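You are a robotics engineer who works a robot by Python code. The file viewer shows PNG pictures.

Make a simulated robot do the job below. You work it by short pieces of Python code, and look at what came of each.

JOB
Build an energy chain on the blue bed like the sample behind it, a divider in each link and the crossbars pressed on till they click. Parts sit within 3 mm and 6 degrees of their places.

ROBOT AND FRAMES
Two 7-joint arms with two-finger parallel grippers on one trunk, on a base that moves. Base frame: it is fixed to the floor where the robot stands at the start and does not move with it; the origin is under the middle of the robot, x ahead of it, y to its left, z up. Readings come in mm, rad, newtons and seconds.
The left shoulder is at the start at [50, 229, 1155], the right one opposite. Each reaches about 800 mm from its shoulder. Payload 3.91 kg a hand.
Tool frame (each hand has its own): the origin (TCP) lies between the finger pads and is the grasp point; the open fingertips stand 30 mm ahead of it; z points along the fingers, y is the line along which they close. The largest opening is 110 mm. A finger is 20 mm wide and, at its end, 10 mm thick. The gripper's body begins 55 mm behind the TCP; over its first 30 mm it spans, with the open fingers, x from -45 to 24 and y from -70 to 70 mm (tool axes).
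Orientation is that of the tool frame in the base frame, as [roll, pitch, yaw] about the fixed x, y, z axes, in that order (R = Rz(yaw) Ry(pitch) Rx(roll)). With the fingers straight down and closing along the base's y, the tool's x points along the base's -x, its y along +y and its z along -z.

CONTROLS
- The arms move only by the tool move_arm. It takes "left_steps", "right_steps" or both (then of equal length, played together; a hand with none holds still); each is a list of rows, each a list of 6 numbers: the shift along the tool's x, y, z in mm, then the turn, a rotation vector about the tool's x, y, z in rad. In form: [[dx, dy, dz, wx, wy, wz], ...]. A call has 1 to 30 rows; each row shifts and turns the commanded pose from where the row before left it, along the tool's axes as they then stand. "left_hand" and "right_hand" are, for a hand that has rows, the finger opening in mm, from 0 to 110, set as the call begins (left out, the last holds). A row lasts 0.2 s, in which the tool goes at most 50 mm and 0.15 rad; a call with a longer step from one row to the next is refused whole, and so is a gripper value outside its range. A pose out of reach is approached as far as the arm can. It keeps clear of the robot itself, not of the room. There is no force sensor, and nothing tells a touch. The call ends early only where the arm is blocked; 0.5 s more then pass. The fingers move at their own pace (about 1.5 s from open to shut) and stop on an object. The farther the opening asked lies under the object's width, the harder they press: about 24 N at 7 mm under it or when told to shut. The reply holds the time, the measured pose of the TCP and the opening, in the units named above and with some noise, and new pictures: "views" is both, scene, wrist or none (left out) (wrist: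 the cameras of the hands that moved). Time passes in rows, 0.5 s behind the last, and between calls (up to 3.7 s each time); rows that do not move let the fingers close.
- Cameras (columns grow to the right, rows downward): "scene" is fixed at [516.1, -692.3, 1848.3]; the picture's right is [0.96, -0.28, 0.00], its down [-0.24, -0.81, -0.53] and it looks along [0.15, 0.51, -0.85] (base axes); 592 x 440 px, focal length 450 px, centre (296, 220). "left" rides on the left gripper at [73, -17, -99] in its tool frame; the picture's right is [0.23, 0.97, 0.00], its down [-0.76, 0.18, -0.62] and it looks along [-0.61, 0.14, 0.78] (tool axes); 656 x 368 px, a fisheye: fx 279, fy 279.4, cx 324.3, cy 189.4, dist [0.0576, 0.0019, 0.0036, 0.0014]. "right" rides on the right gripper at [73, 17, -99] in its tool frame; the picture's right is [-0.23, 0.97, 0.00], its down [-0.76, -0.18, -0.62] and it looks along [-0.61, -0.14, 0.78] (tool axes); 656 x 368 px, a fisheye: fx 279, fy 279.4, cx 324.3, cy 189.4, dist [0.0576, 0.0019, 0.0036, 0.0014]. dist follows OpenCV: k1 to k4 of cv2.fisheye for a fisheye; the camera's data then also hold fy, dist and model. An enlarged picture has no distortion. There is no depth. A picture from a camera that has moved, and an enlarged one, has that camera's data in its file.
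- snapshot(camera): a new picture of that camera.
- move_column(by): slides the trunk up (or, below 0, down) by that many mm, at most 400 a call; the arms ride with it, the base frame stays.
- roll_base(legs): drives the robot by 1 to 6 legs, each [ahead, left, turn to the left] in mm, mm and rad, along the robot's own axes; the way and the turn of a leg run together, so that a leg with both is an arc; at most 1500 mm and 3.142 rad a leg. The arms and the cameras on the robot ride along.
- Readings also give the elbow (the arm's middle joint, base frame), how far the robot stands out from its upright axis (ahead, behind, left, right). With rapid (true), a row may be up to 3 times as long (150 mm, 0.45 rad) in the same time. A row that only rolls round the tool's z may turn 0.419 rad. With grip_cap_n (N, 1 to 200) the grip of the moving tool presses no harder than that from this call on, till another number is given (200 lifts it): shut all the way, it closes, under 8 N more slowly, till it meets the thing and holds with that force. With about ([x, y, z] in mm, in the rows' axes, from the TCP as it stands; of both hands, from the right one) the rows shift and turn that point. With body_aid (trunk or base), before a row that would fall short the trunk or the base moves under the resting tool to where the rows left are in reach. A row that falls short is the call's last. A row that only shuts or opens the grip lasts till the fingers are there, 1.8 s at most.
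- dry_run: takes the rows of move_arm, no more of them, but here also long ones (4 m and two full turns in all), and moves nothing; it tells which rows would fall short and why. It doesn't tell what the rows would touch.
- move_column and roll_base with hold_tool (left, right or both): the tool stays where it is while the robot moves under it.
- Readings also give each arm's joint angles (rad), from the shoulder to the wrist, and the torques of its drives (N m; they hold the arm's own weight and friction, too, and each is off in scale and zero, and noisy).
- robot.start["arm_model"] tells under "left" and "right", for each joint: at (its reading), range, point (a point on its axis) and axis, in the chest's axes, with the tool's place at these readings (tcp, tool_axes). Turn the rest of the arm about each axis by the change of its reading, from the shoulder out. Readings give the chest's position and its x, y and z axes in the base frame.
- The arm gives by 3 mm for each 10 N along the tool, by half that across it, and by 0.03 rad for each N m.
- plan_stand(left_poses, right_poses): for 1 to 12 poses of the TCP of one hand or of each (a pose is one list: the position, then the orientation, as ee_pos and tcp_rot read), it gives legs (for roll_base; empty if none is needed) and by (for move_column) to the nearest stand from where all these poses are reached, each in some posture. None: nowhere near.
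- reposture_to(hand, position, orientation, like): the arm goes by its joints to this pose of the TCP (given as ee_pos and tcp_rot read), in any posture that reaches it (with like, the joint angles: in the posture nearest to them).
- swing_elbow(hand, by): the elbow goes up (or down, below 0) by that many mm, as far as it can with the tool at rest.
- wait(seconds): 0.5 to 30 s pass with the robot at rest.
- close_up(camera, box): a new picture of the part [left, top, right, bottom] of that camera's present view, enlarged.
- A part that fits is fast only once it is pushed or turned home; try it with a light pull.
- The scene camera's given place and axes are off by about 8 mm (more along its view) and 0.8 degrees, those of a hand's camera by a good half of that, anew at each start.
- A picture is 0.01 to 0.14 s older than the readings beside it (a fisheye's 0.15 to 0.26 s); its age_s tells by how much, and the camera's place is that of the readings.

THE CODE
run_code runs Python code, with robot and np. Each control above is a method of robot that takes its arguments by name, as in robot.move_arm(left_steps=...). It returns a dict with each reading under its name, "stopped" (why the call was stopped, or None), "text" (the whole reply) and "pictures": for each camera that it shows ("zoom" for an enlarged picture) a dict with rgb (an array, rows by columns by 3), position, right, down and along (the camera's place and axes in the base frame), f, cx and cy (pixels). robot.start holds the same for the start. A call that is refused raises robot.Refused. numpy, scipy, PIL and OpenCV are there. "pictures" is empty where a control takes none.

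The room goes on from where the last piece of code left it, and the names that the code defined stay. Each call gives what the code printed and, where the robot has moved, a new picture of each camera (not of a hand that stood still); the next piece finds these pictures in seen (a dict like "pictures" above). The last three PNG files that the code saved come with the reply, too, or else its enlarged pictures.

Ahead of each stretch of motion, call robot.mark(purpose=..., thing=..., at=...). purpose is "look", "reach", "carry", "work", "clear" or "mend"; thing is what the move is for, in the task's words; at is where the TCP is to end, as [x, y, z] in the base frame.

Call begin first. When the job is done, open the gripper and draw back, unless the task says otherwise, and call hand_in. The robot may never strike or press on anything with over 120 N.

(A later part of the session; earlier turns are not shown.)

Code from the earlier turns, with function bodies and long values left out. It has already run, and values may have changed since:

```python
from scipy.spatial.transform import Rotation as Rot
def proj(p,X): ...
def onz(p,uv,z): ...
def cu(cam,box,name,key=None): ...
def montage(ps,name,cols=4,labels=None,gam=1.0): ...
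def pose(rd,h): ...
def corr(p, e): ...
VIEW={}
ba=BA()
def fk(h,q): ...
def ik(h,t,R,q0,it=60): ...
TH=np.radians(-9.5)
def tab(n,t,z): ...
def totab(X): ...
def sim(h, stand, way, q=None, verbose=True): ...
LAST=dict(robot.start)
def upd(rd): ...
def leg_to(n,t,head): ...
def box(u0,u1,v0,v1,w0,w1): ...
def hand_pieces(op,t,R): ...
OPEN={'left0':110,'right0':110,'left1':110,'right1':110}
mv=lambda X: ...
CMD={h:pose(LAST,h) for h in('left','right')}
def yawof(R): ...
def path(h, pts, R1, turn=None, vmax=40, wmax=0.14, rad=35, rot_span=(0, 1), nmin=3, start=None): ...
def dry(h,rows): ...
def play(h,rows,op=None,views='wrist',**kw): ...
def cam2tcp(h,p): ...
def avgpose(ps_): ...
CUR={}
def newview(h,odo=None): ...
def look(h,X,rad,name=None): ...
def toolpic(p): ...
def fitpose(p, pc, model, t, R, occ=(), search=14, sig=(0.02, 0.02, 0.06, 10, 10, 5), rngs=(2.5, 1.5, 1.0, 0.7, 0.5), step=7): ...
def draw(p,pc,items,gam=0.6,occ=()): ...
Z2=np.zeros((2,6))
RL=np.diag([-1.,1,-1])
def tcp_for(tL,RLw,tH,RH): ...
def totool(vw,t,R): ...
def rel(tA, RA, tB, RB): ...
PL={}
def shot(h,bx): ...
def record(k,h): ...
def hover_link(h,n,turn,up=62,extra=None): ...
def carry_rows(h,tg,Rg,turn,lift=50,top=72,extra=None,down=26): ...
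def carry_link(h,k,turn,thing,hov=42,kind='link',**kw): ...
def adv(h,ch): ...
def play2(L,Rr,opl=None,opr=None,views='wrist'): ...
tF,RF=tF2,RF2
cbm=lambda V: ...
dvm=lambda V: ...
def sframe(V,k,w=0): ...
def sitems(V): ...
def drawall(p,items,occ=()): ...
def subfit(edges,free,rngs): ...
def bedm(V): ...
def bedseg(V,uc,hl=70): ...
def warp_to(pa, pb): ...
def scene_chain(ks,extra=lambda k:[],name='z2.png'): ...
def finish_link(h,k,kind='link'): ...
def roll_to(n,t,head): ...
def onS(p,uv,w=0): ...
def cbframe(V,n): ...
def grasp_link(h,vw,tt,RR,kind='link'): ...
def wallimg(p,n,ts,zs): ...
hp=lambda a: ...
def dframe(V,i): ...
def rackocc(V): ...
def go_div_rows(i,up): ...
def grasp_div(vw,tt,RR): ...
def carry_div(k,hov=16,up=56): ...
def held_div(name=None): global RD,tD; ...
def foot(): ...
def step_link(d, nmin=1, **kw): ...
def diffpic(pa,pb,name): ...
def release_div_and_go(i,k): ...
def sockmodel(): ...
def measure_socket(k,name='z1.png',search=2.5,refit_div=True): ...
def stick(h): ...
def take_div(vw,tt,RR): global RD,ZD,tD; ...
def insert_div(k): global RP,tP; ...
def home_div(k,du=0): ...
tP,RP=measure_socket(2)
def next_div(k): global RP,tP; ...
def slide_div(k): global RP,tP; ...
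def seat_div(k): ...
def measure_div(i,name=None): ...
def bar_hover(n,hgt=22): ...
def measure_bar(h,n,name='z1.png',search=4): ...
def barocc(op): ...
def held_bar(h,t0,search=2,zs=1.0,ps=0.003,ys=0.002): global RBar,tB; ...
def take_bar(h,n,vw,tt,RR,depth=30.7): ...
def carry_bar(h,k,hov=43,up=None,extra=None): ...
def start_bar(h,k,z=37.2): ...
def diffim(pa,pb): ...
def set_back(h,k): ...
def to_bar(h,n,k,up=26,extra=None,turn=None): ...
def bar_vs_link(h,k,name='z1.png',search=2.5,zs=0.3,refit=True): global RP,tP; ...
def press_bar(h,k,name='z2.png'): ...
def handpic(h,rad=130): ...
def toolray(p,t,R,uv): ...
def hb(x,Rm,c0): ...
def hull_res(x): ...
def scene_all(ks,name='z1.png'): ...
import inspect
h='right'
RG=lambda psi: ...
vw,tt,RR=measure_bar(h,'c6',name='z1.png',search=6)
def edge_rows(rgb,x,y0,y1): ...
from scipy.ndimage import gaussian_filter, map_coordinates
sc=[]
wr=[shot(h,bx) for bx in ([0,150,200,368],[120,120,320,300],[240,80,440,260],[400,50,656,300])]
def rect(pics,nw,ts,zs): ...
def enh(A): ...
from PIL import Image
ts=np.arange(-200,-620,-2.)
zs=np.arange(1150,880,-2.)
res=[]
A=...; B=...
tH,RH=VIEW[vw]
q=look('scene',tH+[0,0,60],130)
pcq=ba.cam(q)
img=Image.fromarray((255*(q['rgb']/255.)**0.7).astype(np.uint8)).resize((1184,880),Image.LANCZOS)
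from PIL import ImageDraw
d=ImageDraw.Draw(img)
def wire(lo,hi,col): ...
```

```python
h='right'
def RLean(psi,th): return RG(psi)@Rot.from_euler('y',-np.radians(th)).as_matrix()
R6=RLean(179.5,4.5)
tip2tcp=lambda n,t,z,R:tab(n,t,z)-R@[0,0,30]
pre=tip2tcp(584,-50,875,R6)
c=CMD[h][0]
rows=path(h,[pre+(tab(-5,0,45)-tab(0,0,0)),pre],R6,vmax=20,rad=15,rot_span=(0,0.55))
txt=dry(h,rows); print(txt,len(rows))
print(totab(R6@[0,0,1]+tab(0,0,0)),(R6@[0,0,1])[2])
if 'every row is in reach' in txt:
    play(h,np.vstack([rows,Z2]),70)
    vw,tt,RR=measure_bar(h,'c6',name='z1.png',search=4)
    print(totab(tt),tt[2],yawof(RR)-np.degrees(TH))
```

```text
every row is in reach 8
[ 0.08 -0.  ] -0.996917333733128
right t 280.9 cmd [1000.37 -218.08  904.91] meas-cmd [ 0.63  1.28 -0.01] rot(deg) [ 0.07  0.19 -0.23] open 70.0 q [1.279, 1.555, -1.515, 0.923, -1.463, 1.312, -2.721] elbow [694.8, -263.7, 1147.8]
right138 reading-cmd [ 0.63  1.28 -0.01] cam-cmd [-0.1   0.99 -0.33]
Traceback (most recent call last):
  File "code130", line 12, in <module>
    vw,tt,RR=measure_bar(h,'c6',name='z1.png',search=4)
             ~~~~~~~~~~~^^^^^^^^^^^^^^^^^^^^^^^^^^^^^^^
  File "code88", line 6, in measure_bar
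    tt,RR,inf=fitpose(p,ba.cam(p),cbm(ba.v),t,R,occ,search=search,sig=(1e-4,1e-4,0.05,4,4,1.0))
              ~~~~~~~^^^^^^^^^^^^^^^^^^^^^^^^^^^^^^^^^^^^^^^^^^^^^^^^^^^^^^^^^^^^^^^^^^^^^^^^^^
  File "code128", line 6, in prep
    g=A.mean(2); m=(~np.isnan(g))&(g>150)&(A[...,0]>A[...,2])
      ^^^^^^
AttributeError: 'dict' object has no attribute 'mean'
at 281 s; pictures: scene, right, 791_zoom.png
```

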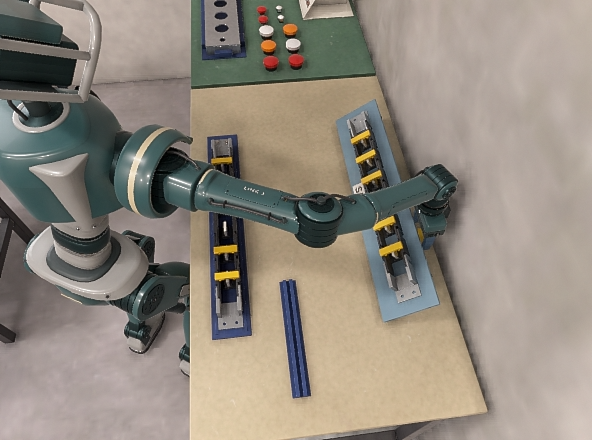

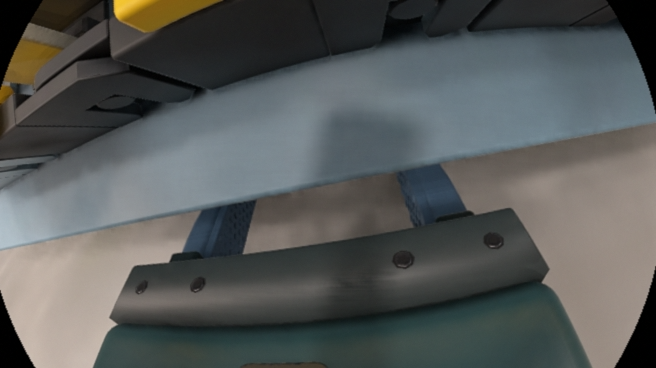

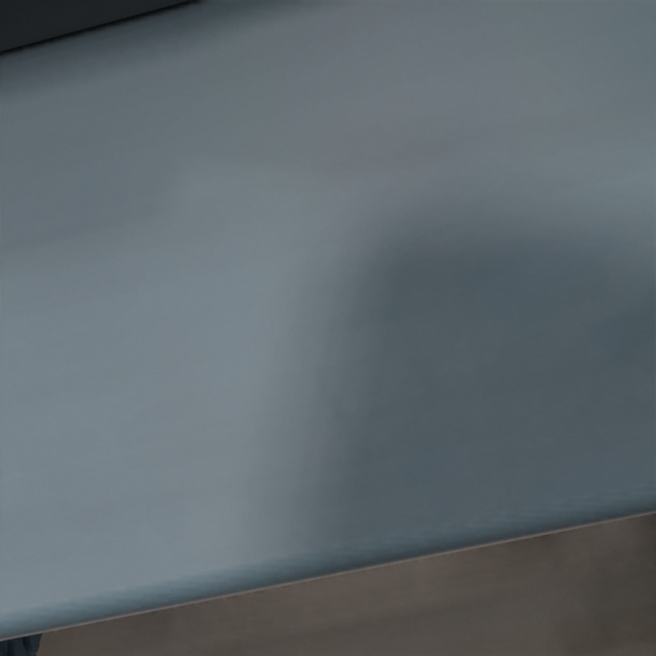

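```python
import linecache,re
keys=[k_ for k_ in linecache.cache if k_.startswith('code')]
print(len(keys),keys[:3],keys[-3:])
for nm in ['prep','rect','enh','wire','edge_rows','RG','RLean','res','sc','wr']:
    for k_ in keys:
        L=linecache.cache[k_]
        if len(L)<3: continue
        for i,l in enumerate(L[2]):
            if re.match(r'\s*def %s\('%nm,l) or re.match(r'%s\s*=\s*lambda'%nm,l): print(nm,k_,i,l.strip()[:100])
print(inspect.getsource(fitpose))
```

```text
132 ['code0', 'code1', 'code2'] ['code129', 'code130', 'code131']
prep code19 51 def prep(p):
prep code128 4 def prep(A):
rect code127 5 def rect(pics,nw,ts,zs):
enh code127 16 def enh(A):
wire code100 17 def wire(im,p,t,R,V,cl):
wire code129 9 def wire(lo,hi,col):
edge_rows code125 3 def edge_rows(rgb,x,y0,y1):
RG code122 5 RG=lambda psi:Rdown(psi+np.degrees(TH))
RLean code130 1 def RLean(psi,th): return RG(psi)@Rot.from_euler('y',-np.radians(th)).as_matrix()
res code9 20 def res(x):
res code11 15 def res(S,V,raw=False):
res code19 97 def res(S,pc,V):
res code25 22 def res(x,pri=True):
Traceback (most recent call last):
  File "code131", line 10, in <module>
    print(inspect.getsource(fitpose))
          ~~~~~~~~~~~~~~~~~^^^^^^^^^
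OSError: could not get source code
at 281 s; pictures: none, as the robot has not moved
```

```python
L=linecache.cache['code19'][2]
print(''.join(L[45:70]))
i=51; j=i+1
while L[j].startswith(' ') : j+=1
exec(''.join(L[i:j]),globals())
# names used as globals by helper functions
import types
used={}
def names(co):
    import dis
    s_={i.argval for i in dis.get_instructions(co) if i.opname=='LOAD_GLOBAL'}
    for c__ in co.co_consts:
        if isinstance(c__,types.CodeType): s_|=names(c__)
    return s_
mine=['A','B','a','b','c','c_','d','q','w','X','ts','zs','res','sc','wr','img','m','s','a_','b_','ma','mb','nw','p','pc','rgb','x','y','t0','t1','g','L','i','j','l','keys','hv','r2','pb','pH','pca','pcw','pcq','tH','RH','pts','t_','R_','V','uv','k','wire','pre','R6','nm','used','q0','head','cz','bx']
for n_,f in list(globals().items()):
    if isinstance(f,types.FunctionType) and f.__globals__ is globals():
        u=names(f.__code__)&set(mine)
        if u: print(n_,f.__code__.co_filename,u)
```

```text
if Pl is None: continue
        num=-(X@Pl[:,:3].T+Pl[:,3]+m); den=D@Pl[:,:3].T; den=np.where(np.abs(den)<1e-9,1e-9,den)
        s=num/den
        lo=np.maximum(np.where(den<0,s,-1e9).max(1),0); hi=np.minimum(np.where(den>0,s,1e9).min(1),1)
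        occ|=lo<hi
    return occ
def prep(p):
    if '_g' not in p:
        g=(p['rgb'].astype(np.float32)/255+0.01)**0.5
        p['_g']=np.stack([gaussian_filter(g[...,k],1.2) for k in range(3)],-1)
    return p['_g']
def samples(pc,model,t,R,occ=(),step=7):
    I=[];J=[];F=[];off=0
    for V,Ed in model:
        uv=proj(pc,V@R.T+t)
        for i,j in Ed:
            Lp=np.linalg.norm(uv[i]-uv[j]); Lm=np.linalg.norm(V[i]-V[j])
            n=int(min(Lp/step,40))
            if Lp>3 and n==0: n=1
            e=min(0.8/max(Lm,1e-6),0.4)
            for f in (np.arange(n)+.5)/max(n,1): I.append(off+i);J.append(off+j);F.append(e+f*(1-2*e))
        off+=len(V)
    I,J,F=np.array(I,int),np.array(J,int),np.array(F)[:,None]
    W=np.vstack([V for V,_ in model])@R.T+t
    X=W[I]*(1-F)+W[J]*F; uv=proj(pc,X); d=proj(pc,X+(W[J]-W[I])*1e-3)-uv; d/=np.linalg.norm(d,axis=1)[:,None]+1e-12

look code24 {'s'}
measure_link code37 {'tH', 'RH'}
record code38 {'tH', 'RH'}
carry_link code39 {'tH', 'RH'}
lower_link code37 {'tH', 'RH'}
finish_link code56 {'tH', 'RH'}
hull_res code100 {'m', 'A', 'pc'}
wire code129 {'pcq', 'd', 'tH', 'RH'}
at 281 s; pictures: none, as the robot has not moved
```

```python
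vw=CUR[h]['view']; tV,RV=VIEW[vw]
print('tips',totab(tV+RV@[0,0,30]),(tV+RV@[0,0,30])[2])
pe=shot(h,[130,100,530,260]); pce=ba.cam(pe); rgb=pe['rgb'].astype(float); print(rgb.shape)
Hh,Ww=rgb.shape[:2]
for x in (15,60,280,330,380,560,620):
    col=rgb[:,x-3:x+4].mean(1); s_=col[:,2]-col[:,0]; g_=-np.diff(gaussian_filter(s_,1)); g_[:int(Hh*0.2)]=0;g_[int(Hh*0.75):]=0; y=np.argmax(g_)+1
    print(x,y,[(totab(onz(pce,(x,y),z)).round(1).tolist(),z) for z in (942,945,947)],'tool',(RV.T@(onz(pce,(x,y),946)-tV)).round(1))
q=look('scene',tab(575,-50,900),90); pcq=ba.cam(q)
t6,R6b=cbframe(ba.v,'c6')
fing=[box(-10,10,35,45,0,30),box(-10,10,-45,-35,0,30)]
montage([pe,dict(q,rgb=(255*(q['rgb']/255.)**0.7).astype(np.uint8))],'z1.png',cols=2)
```

```text
tips [583.92 -48.85] 874.8184411066842
(656, 656, 3)
15 398 [([550.8, -109.6], 942), ([548.1, -105.3], 945), ([546.4, -102.3], 947)] tool [ 30.7 -55.4 -43.6]
60 389 [([550.8, -97.9], 942), ([548.1, -94.1], 945), ([546.3, -91.6], 947)] tool [ 30.9 -44.5 -43.6]
280 346 [([550.9, -46.9], 942), ([548.2, -45.9], 945), ([546.4, -45.2], 947)] tool [ 31.3   2.9 -43.7]
330 336 [([550.9, -36.5], 942), ([548.2, -36.1], 945), ([546.4, -35.8], 947)] tool [ 31.4  12.5 -43.7]
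380 326 [([550.9, -26.6], 942), ([548.2, -26.7], 945), ([546.4, -26.8], 947)] tool [ 31.6  21.7 -43.7]
560 291 [([551.0, 6.0], 942), ([548.3, 4.2], 945), ([546.5, 2.9], 947)] tool [ 31.8  52.  -43.7]
620 279 [([551.0, 16.0], 942), ([548.3, 13.6], 945), ([546.5, 12.0], 947)] tool [ 31.9  61.2 -43.8]
at 281 s; pictures: z1.png
```

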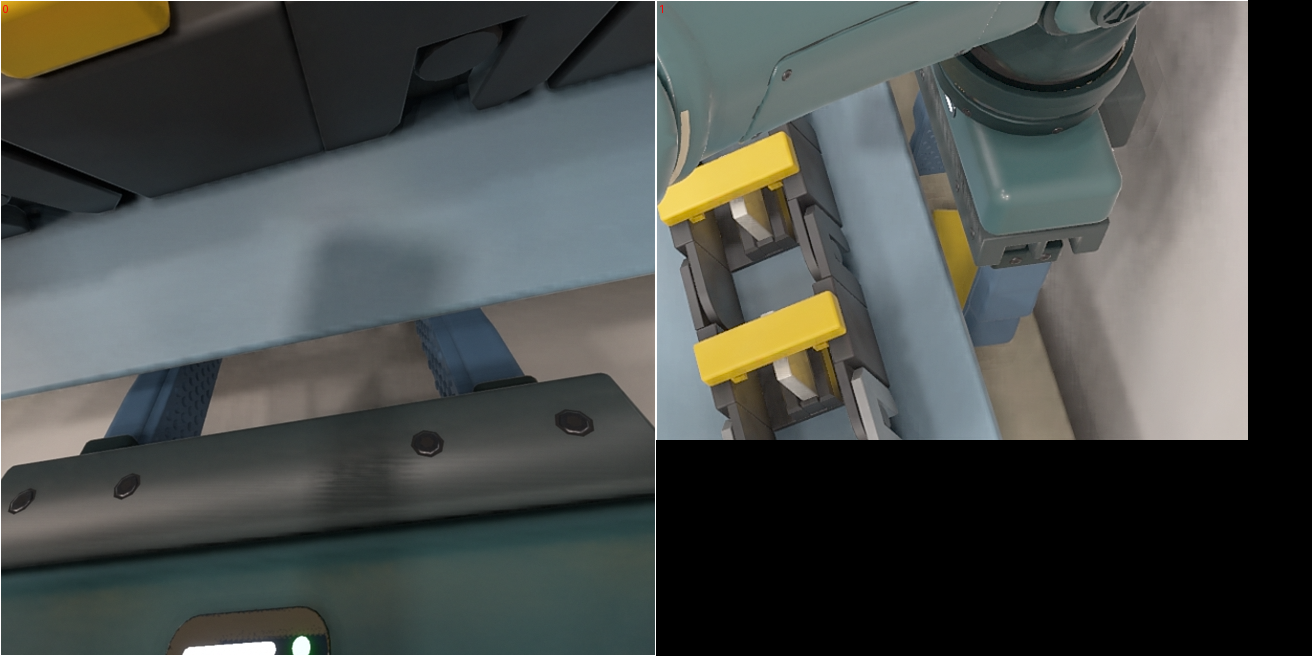

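```python
g6=tip2tcp(585.8,-50.6,856.3,R6)
rows=path(h,[tip2tcp(585.5,-50.6,868,R6),g6],R6,vmax=5,rad=2); txt=dry(h,rows); print(txt,len(rows))
if 'every row is in reach' in txt:
    play(h,np.vstack([rows,Z2]),None)
    vw=newview(h); tV,RV=VIEW[vw]
    print('tips',totab(tV+RV@[0,0,30]),(tV+RV@[0,0,30])[2],LAST['stopped'],LAST['right_joint torques'])
    q=look('scene',tab(585,-50,885),70)
    montage([dict(q,rgb=(255*(q['rgb']/255.)**0.7).astype(np.uint8))],'z1.png',cols=1)
```

```text
every row is in reach 5
right t 282.4 cmd [1002.05 -218.97  886.21] meas-cmd [0.25 0.07 0.49] rot(deg) [ 0.07  0.19 -0.12] open 70.0 q [1.237, 1.531, -1.541, 0.885, -1.415, 1.258, -2.742] elbow [698.9, -254.6, 1142.7]
right139 reading-cmd [0.25 0.07 0.49] cam-cmd [ 0.32 -1.1  -0.04]
tips [586.04 -51.06] 856.5157609475593 None [4.59, 6.68, 4.62, -0.13, -0.14, -0.16, 0.09]
at 282 s; pictures: scene, right, z1.png
```

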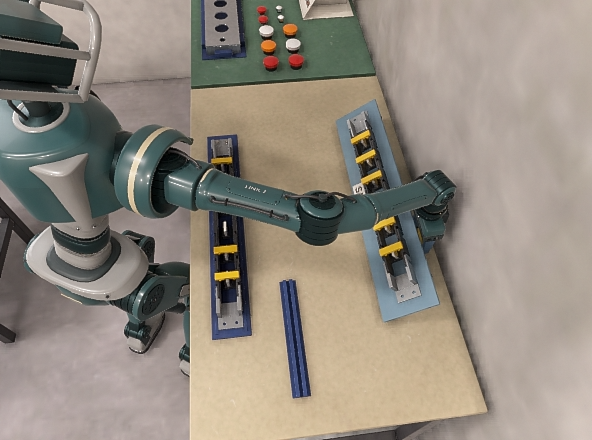

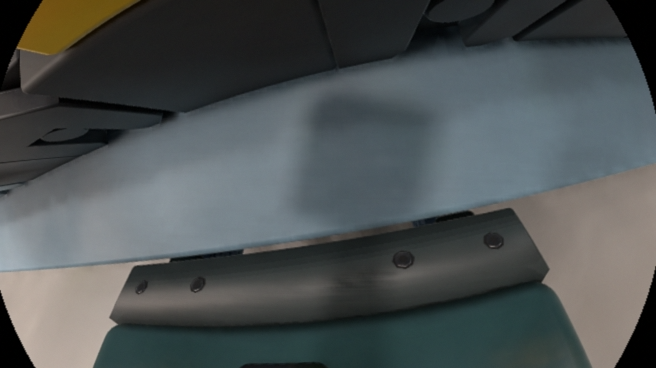

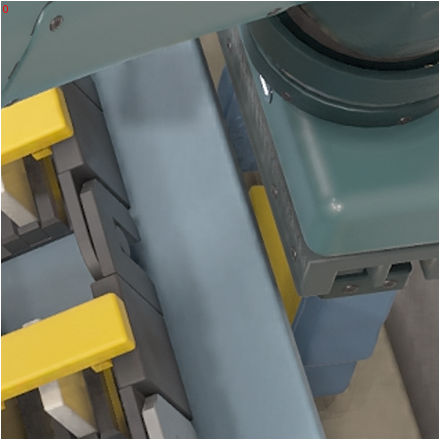

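```python
play(h,np.zeros((2,6)),45,views=None)
print(LAST['right_opening'])
```

```text
right t 283.4 cmd [1002.05 -218.97  886.21] meas-cmd [ 0.25 -0.03  0.49] rot(deg) [ 0.07  0.19 -0.12] open 56.2 q [1.237, 1.531, -1.541, 0.885, -1.415, 1.258, -2.742] elbow [698.9, -254.6, 1142.7]
56.2
at 283 s; pictures: scene, right
```

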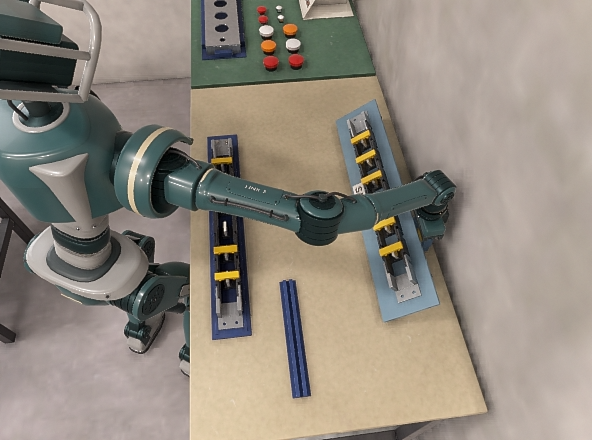

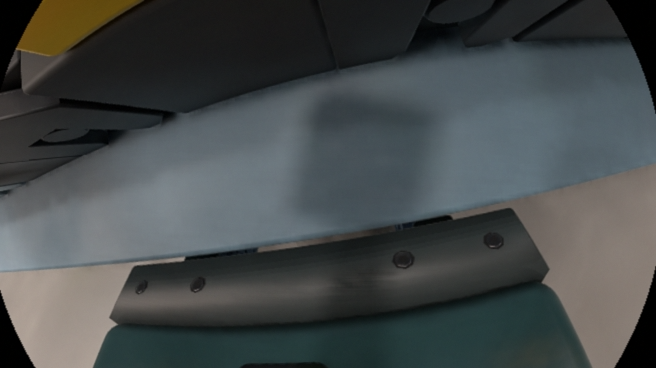

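```python
c=CMD[h][0]; off=lambda n,t,z:tab(n,t,z)-tab(0,0,0)
p1=c+off(-1.5,0,22)
r1=path(h,[p1],R6,vmax=8)
mid=tab(335,-5,1015); Rm=RG(115)
r2=path(h,[tab(572,-50,1040),tab(440,-25,1040),mid],Rm,vmax=40,rad=45,rot_span=(0.4,1.0),start=(p1,R6))
rows=np.vstack([r1,r2,Z2]); txt=dry(h,rows); print(txt,len(rows))
q=sim(h,(-216,55,60,1155),[('a',572,-50,1040,179),('mid',335,-5,1015,115)],q=np.array(LAST['right_joint angles']))
for hd in (45,30,15,0):
    c_=tab(-217,57,1155); Rb=Rot.from_euler('z',TH+np.radians(hd)).as_matrix()
    q,e=ik(h,Rb.T@(mid-c_),Rb.T@Rm,q); el=c_+Rb@fk(h,q)[2][3]; print(hd,round(e,1),q.round(2),totab(el).round(),el[2].round())
# trace of the planned path
t_,R_=CMD[h]
for r in rows:
    t_=t_+R_@r[:3]; R_=R_@Rot.from_rotvec(r[3:]).as_matrix(); tp=t_+R_@[0,0,36]; print(totab(tp).round(1),tp[2].round(1),round(np.degrees(np.arctan2(R_[1,0],R_[0,0])-TH)%360,1))
```

```text
every row is in reach 21
a      err   0.0 worst   0.0 [ 1.6   1.51 -1.28  0.87 -1.78  1.81 -2.75] elbow [ 293. -139.] 1162.0
mid    err   0.0 worst   0.0 [ 1.57  2.04 -1.39  2.13 -1.48  1.72 -0.87] elbow [ 192. -266.] 1159.0
45 0.0 [ 1.54  1.57 -1.38  2.   -1.5   1.72 -0.79] [ 213. -276.] 1158.0
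30 0.0 [ 1.55  1.12 -1.39  1.79 -1.54  1.73 -0.81] [ 209. -273.] 1155.0
15 0.0 [ 1.57  0.68 -1.41  1.52 -1.58  1.73 -0.91] [ 182. -259.] 1158.0
0 0.0 [ 1.59  0.25 -1.44  1.17 -1.6   1.71 -1.09] [ 138. -229.] 1165.0
[585.8 -50.6] 857.7 179.5
[585.3 -50.6] 865.0 179.5
[584.8 -50.6] 872.3 179.5
[584.1 -50.6] 880.8 179.5
[582.9 -50.5] 897.7 179.5
[580.9 -50.4] 923.2 179.5
[579.  -50.3] 948.6 179.5
[574.8 -49.7] 973.6 179.5
[559.1 -46.9] 992.9 179.5
[535.6 -42.7] 1001.6 176.4
[510.3 -38.3] 1004.0 168.8
[484.8 -33.8] 1004.0 161.1
[459.4 -29.1] 1002.9 153.4
[434.1 -24.4] 1000.2 145.7
[409.  -19.6] 996.0 138.0
[384.2 -14.8] 990.6 130.4
[359.6  -9.9] 984.8 122.7
[343.2  -6.6] 980.9 117.6
[335.  -5.] 979.0 115.0
[335.  -5.] 979.0 115.0
[335.  -5.] 979.0 115.0
at 283 s; pictures: scene
```

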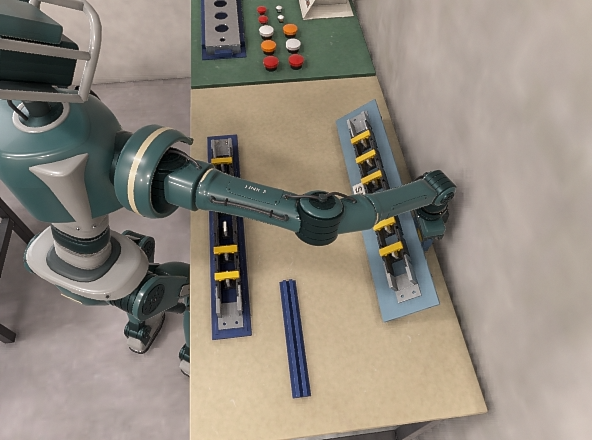

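```python
robot.mark(purpose='carry',thing='crossbar for link 4',at=[float(v) for v in PL[4][0]+[0,0,67.5]])
play(h,rows,None)
vw=newview(h)
pz=look(h,VIEW[vw][0]+VIEW[vw][1]@[0,0,30],40)
montage([pz],'z1.png',cols=1)
```

```text
right t 287.7 cmd [ 764.53 -133.01 1015.  ] meas-cmd [-0.23  2.51  0.1 ] rot(deg) [-0.07  0.25  0.1 ] open 56.0 q [1.567, 2.047, -1.389, 2.126, -1.473, 1.728, -0.871] elbow [581.2, -364.0, 1157.2]
right140 reading-cmd [-0.23  2.51  0.1 ] cam-cmd [-0.5   0.53 -0.45]
at 288 s; pictures: scene, right, z1.png
```

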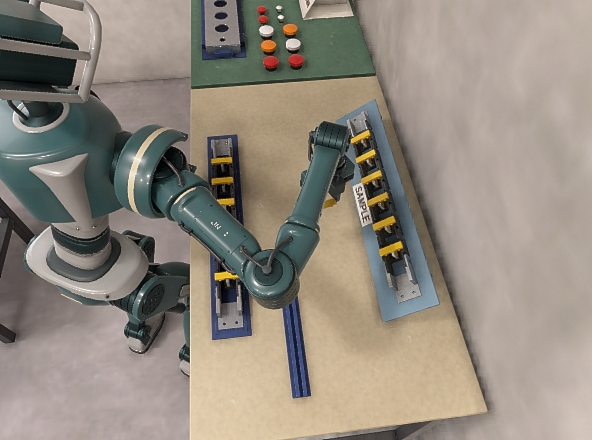

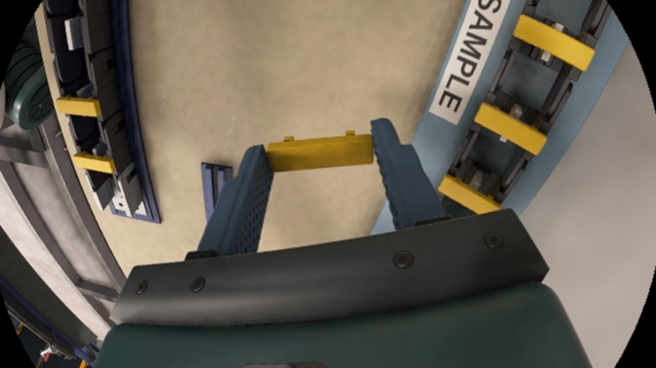

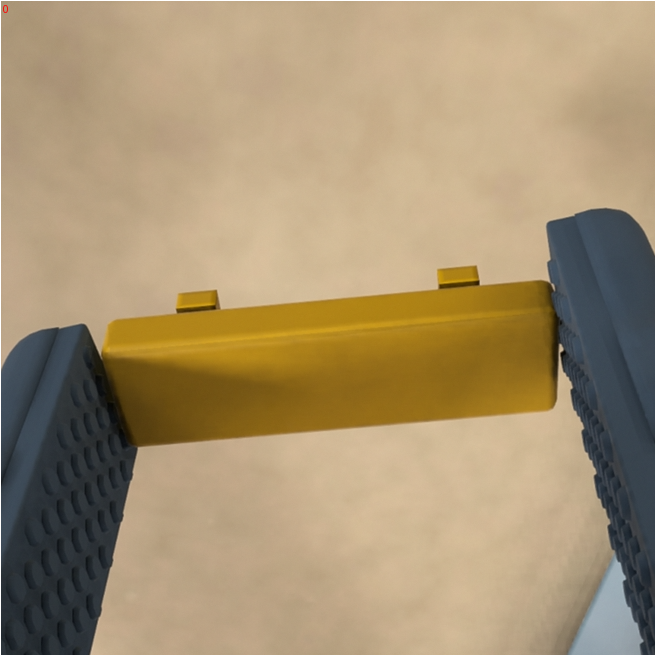

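```python
def held_bar2(h,t0,R0,search=1.5,zs=1.0,ps=0.02,ys=0.03):
    global tB,RBar
    vw=CUR[h]['view']; t,R=VIEW[vw]
    p=look(h,t+R@[0,0,30],40); q=toolpic(p); pc=corr(q,ba.v['E'+h]); occ=barocc(max(OPEN[vw],55.5)+1.0)
    tB,RBar,inf=fitpose(q,pc,cbm(ba.v),np.array(t0,float),R0,occ,search=search,sig=(0.004,ps,ys,3,1,zs),rngs=(1.2,0.8,0.6,0.5))
    print('held bar',tB,np.degrees(Rot.from_matrix(RL.T@RBar).as_rotvec()),inf['n'],round(inf['med'],2),inf['sd'])
    return draw(q,pc,[(cbm(ba.v),tB,RBar)],occ=occ,gam=0.8)
print(RL)
tg_,Rg_=VIEW['right139']; t0,R0=totool('right139',tt,RR)
print(t0,np.degrees(Rot.from_matrix(RL.T@R0).as_rotvec()))
rv=Rot.from_matrix(RL.T@R0).as_rotvec()
ims=[]
for f in (0.9,0.7,0.5):
    R0_=RL@Rot.from_rotvec(rv*[1,1,f]).as_matrix()
    ims.append(held_bar2(h,[t0[0],0,t0[2]],R0_))
montage(ims[:2],'z1.png',cols=2)
```

```text
[[-1.  0.  0.]
 [ 0.  1.  0.]
 [ 0.  0. -1.]]
[-2.36  1.2  31.89] [-0.31  4.25 -8.21]
held bar [-2.62 -0.03 31.92] [-0.36  3.72 -7.87] 187 0.16 [0.   0.01 0.   0.17 0.05 0.22]
held bar [-2.61 -0.03 31.92] [-0.41  3.73 -7.9 ] 187 0.16 [0.   0.01 0.   0.17 0.05 0.22]
held bar [-2.67 -0.03 32.  ] [-0.46  3.69 -7.93] 187 0.15 [0.   0.01 0.   0.17 0.06 0.23]
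at 288 s; pictures: z1.png
```

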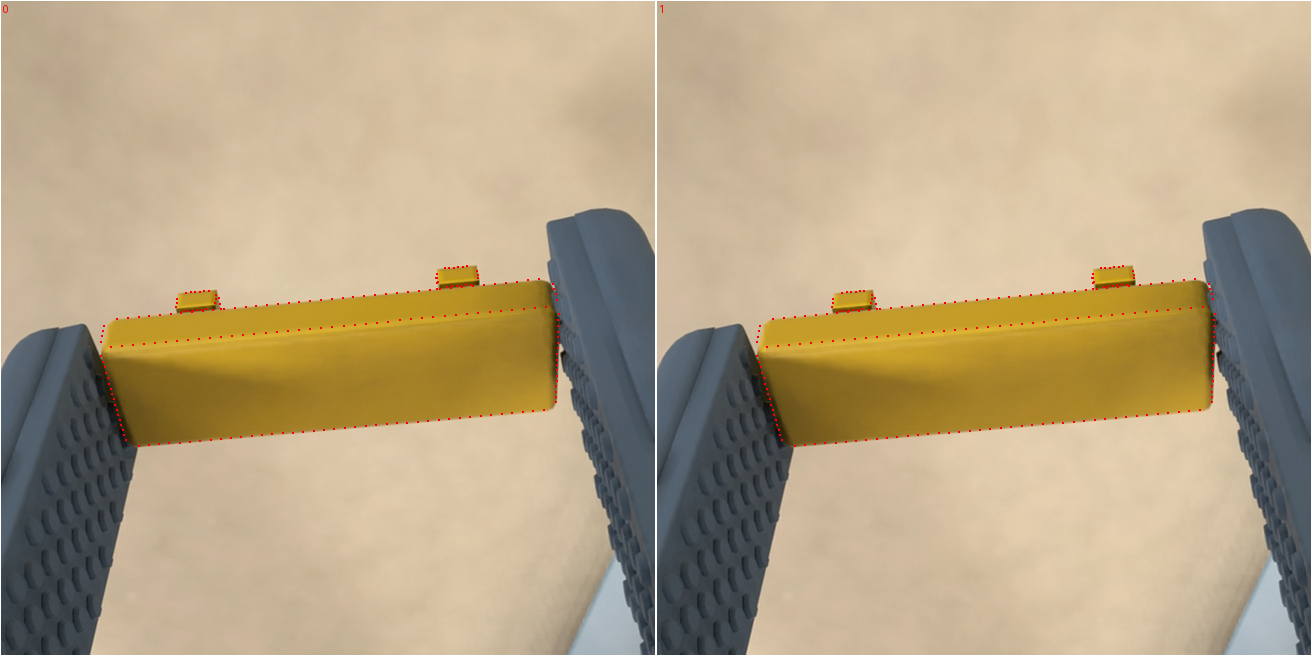

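```python
lg=leg_to(-216,58,0); print(lg)
c0=CMD['right']
rd=upd(robot.roll_base(legs=[lg],hold_tool='right')); print(rd.get('stopped'))
rd=upd(robot.wait(seconds=0.5))
b1=np.array(LAST['robot x, y, heading']); print('stand',totab(b1),np.degrees(b1[2]-TH),LAST['chest position'])
tm,Rm_=pose(LAST,'right'); print(tm-c0[0],np.degrees(Rot.from_matrix(Rm_@c0[1].T).as_rotvec()),LAST['right_opening'],LAST['right_joint angles'],LAST['right_elbow'])
```

```text
[1.394509009762062, 2.5741638828414066, -1.0468062789394614]
None
stand [-216.16   57.8 ] -0.011099399171665426 [232.3, 22.3, 1154.9]
[-0.73 -0.79 -0.5 ] [-0.45 -0.09 -0.48] 56.0 [1.593, 0.258, -1.438, 1.18, -1.609, 1.712, -1.08] [532.8, -324.5, 1163.2]
at 297 s; pictures: scene, right, left
```

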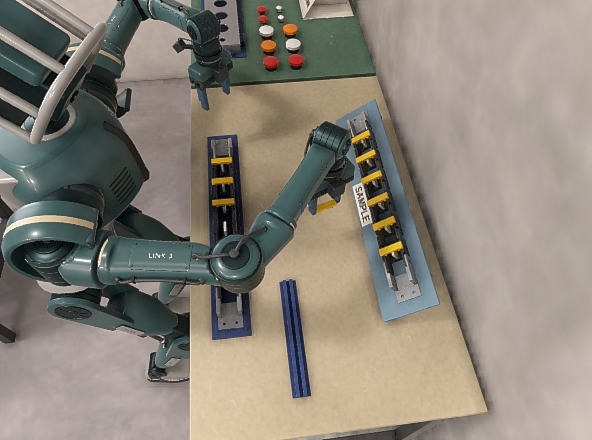

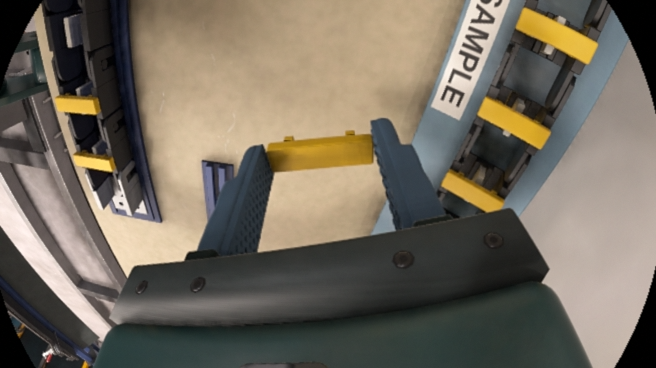

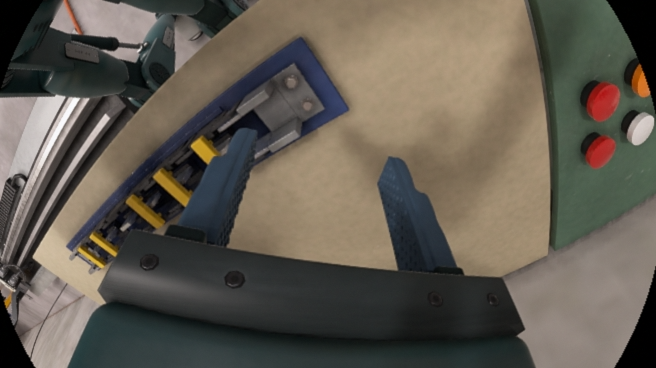

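```python
for hh in ('right','left'):
    a=pose(LAST,hh); b=cam2tcp(hh,seen[hh]); print(hh,a[0]-CMD[hh][0],b[0]-CMD[hh][0],np.degrees(Rot.from_matrix(b[1]@CMD[hh][1].T).as_rotvec()))
    CMD[hh]=avgpose([a,b])
h='right';k=4
vw=newview(h); im=held_bar2(h,tB.copy(),RBar.copy(),search=0.5,zs=0.1,ps=0.01)
t,R=PL[k]
tg,Rg=tcp_for(t+[0,0,46],RF,tB,RBar)
print(totab(tg),tg[2],np.degrees(np.arctan2(Rg[1,0],Rg[0,0])-TH),Rg[:,2])
rows=path(h,[tg+[0,0,28],tg],Rg,rad=25,rot_span=(0.05,0.85)); txt=dry(h,rows); print(txt,len(rows))
if 'every row is in reach' in txt:
    robot.mark(purpose='carry',thing='crossbar for link 4',at=[float(v) for v in tg-[0,0,10]])
    play(h,np.vstack([rows,Z2]))
    vw=newview(h); im=held_bar2(h,tB.copy(),RBar.copy(),search=0.5,zs=0.05,ps=0.01)
    p=bar_vs_link(h,k,zs=0.1,refit=False,search=3.5)
```

```text
right [-0.73 -0.79 -0.5 ] [-0.75 -2.34 -0.52] [-0.29  0.09 -0.44]
left [ 393.52 -183.64   -1.1 ] [ 393.3  -185.37    0.14] [ -0.15  -0.01 -60.41]
right141 reading-cmd [0.01 0.78 0.01] cam-cmd [-0.01 -0.78 -0.01]
held bar [-2.66 -0.04 31.99] [-0.46  3.78 -7.86] 187 0.14 [0.   0.01 0.   0.08 0.05 0.09]
[93.32 28.58] 933.7102389494353 97.7527448770624 [ 0.   -0.07 -1.  ]
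every row is in reach 9
right t 299.7 cmd [531.71 -60.   933.71] meas-cmd [ 0.49 -0.9  -0.31] rot(deg) [-0.04 -0.12 -0.18] open 56.0 q [1.426, 0.353, -1.552, 2.121, -1.705, 1.681, 0.058] elbow [521.0, -348.9, 1111.5]
right142 reading-cmd [ 0.49 -0.9  -0.31] cam-cmd [ 0.44 -3.13  0.32]
held bar [-2.73 -0.08 31.98] [-0.51  2.41 -7.85] 164 0.34 [0.   0.02 0.   0.08 0.06 0.06]
right143 reading-cmd [ 0.49 -0.9  -0.31] cam-cmd [ 0.44 -3.13  0.32]
link shift [-0.36 -0.65 -0.33] 402 0.29 BAR in link frame [ 1.5   1.41 45.67] [ 0.16 -1.29 -0.07]
at 300 s; pictures: scene, right, z1.png
```

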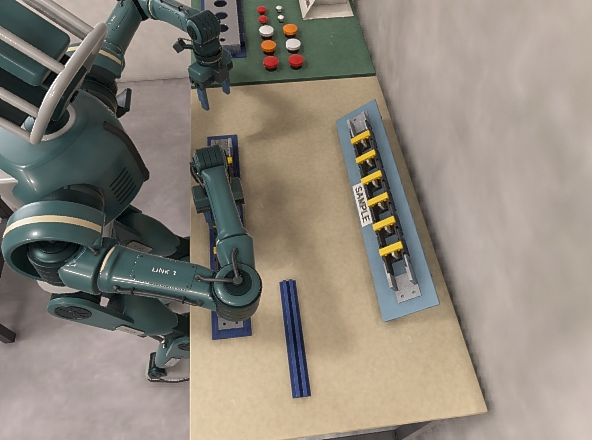

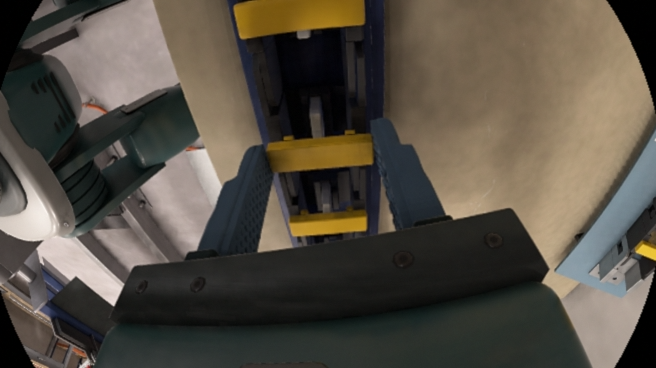

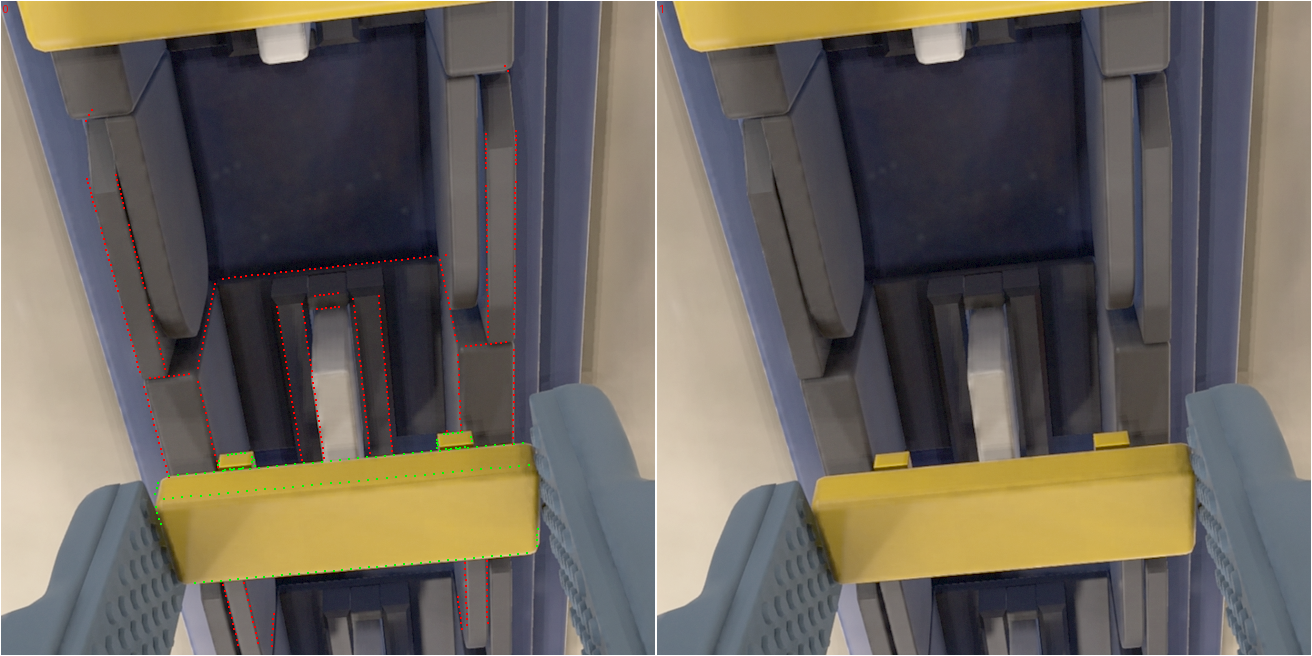

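```python
RBar=RL@Rot.from_rotvec(np.radians([-0.46,3.6,-7.86])).as_matrix(); tB=np.array([-2.68,-0.05,31.99])
d,a=rel(tP,RP,tB,RBar); print(d,a)
tc,Rcm=CMD[h]; g=RF@[-d[0],-d[1],0]; zc=PL[k][0][2]+32.1
play(h,np.vstack([path(h,[np.r_[(tc+g)[:2],zc+42]],Rcm,nmin=2),Z2]))
p=bar_vs_link(h,k,zs=0.1,refit=False)
```

```text
[ 1.45  1.44 45.66] [ 0.13 -0.09 -0.07]
right t 300.6 cmd [530.53 -58.33 930.06] meas-cmd [-0.13 -0.57 -0.56] rot(deg) [-0.04 -0.12 -0.18] open 56.0 q [1.419, 0.347, -1.559, 2.122, -1.716, 1.677, 0.065] elbow [520.1, -345.2, 1109.7]
right144 reading-cmd [-0.13 -0.57 -0.56] cam-cmd [ 1.35 -1.34  1.35]
link shift [ 0.81 -0.22 -0.35] 374 0.3 BAR in link frame [ 0.15 -0.27 42.45] [ 0.18 -0.09 -0.02]
at 301 s; pictures: scene, right, z1.png
```

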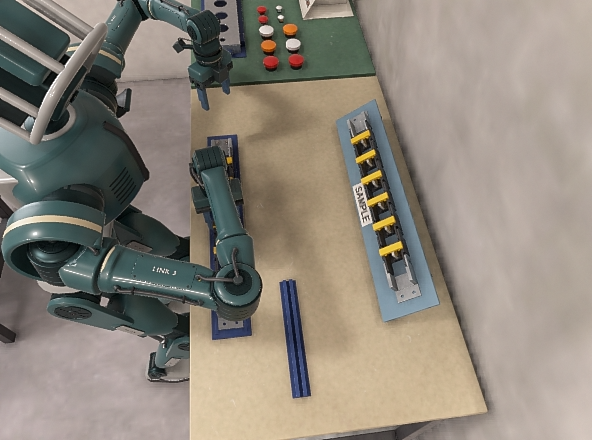

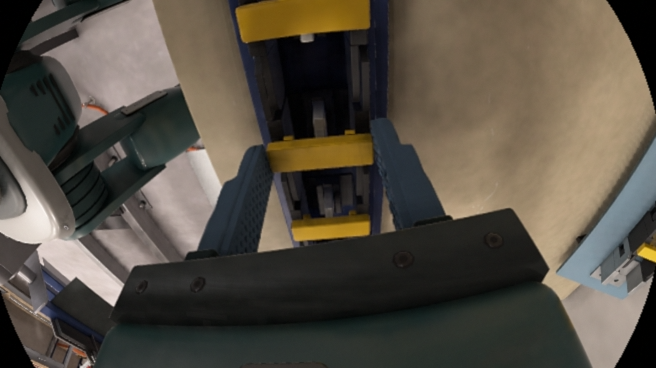

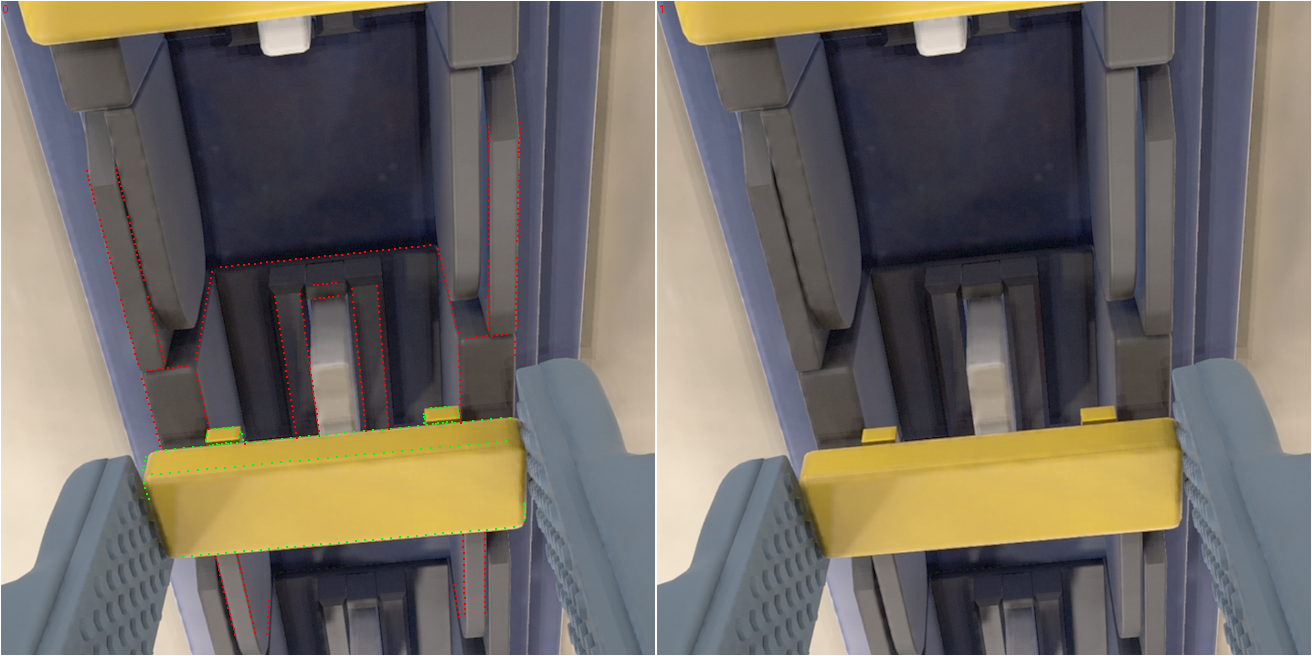

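```python
tc,Rcm=CMD[h]; g=RF@[-0.1,0.2,0]
play(h,np.vstack([path(h,[np.r_[(tc+g)[:2],zc+37.2]],Rcm,nmin=3,vmax=4),Z2]))
p=bar_vs_link(h,k,zs=0.3,refit=False)
print(press_bar(h,k))
```

```text
right t 301.7 cmd [530.75 -58.26 925.26] meas-cmd [-1.65 -0.04  0.84] rot(deg) [-0.04 -0.12 -0.18] open 56.0 q [1.412, 0.347, -1.567, 2.121, -1.728, 1.67, 0.063] elbow [519.4, -347.8, 1108.3]
right145 reading-cmd [-1.65 -0.04  0.84] cam-cmd [-1.67 -0.57  0.26]
link shift [ 0.42 -2.58 -0.23] 336 0.34 BAR in link frame [-0.88 -0.17 37.92] [ 0.13 -0.16 -0.03]
right t 303.0 cmd [530.75 -58.26 915.45] meas-cmd [-1.05 -1.94  6.55] rot(deg) [-0.11 -0.4  -0.51] open 56.0 q [1.405, 0.346, -1.574, 2.117, -1.74, 1.669, 0.07] elbow [518.9, -345.8, 1108.0]
right146 reading-cmd [-1.05 -1.94  6.55] cam-cmd [-1.03 -1.6   6.68]
link shift [ 0.02 -1.01  0.1 ] 218 0.25 BAR in link frame [ 0.27 -0.78 34.47] [ 0.43 -0.19 -0.46]
right t 304.1 cmd [530.75 -58.26 927.25] meas-cmd [-1.05 -0.24 -0.85] rot(deg) [ 0.07 -0.12 -0.12] open 56.0 q [1.414, 0.349, -1.564, 2.124, -1.723, 1.674, 0.065] elbow [522.1, -348.4, 1109.9]
right147 reading-cmd [-1.05 -0.24 -0.85] cam-cmd [-1.55 -1.91 -0.05]
pressed at 34.0 pulled to 38.4
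True
at 304 s; pictures: scene, z1.png, z2.png
```

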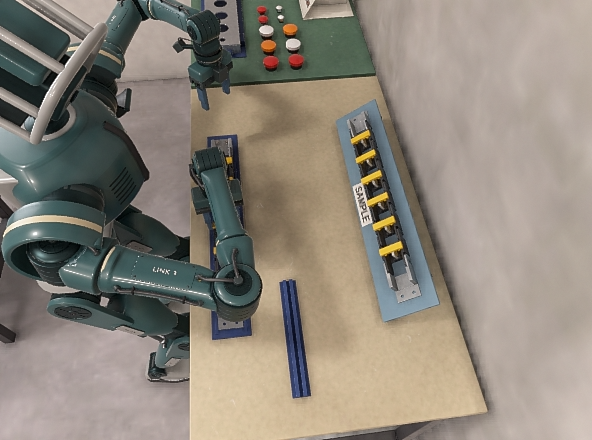

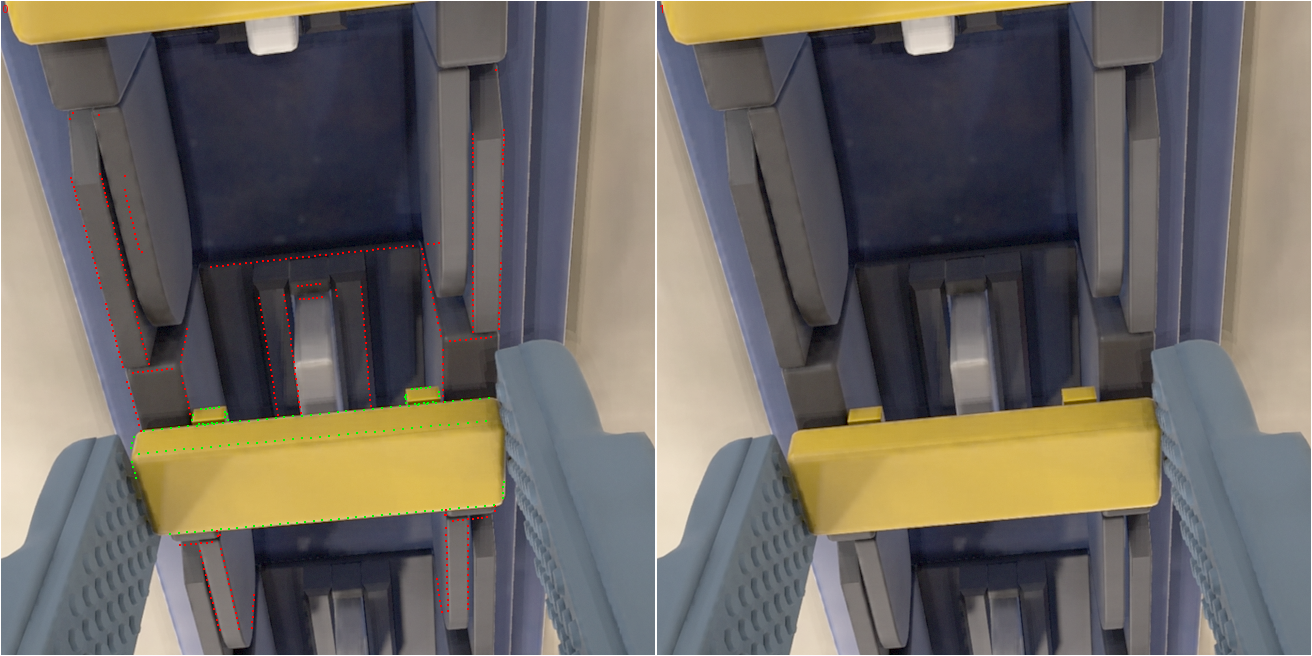

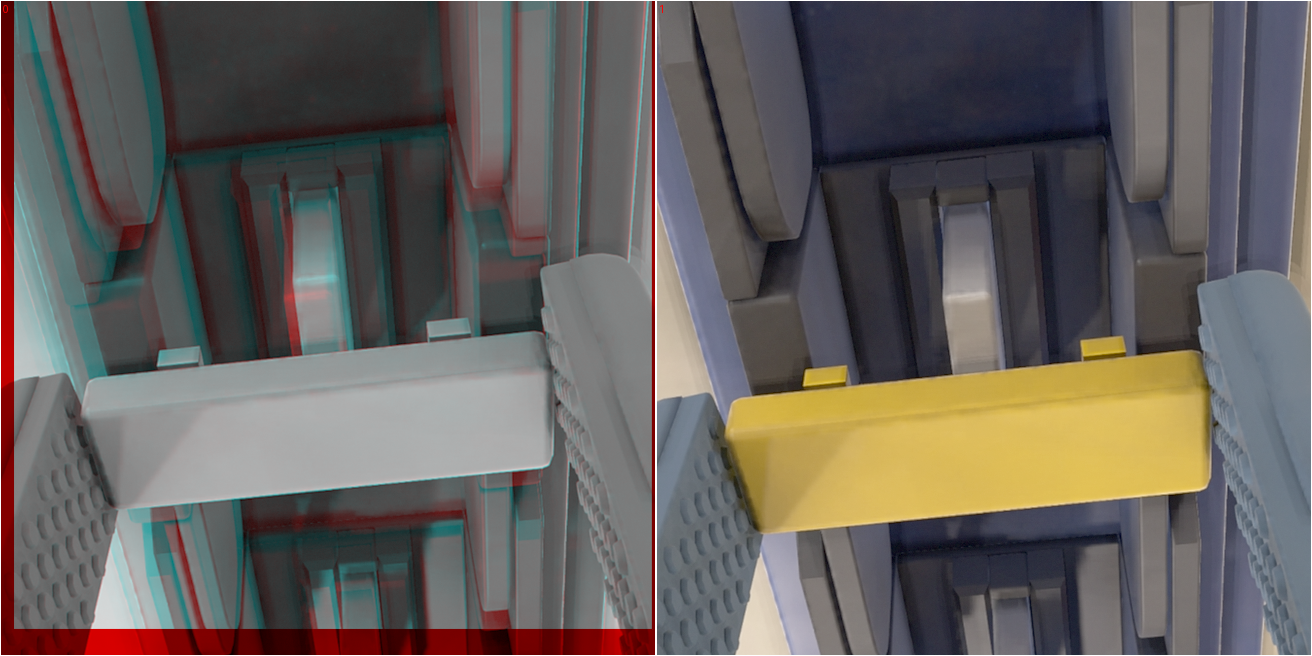

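```python
tB6,RB6=tB.copy(),RBar.copy()
vw=newview(h); im=held_bar2(h,tB6.copy(),RB6.copy(),search=1.5,zs=1.0,ps=0.02)
p=bar_vs_link(h,k,zs=0.3,refit=False,search=3.5)
montage([im],'z2.png',cols=1)
```

```text
right148 reading-cmd [-1.05 -0.24 -0.85] cam-cmd [-1.55 -1.91 -0.05]
held bar [-2.57 -0.13 30.01] [-0.48  2.51 -7.05] 176 0.2 [0.   0.01 0.   0.18 0.06 0.24]
right149 reading-cmd [-1.05 -0.24 -0.85] cam-cmd [-1.55 -1.91 -0.05]
link shift [ 0.65 -1.33  0.02] 360 0.24 BAR in link frame [-0.07 -1.03 41.13] [ 0.12 -1.19  0.68]
at 304 s; pictures: z1.png, z2.png
```

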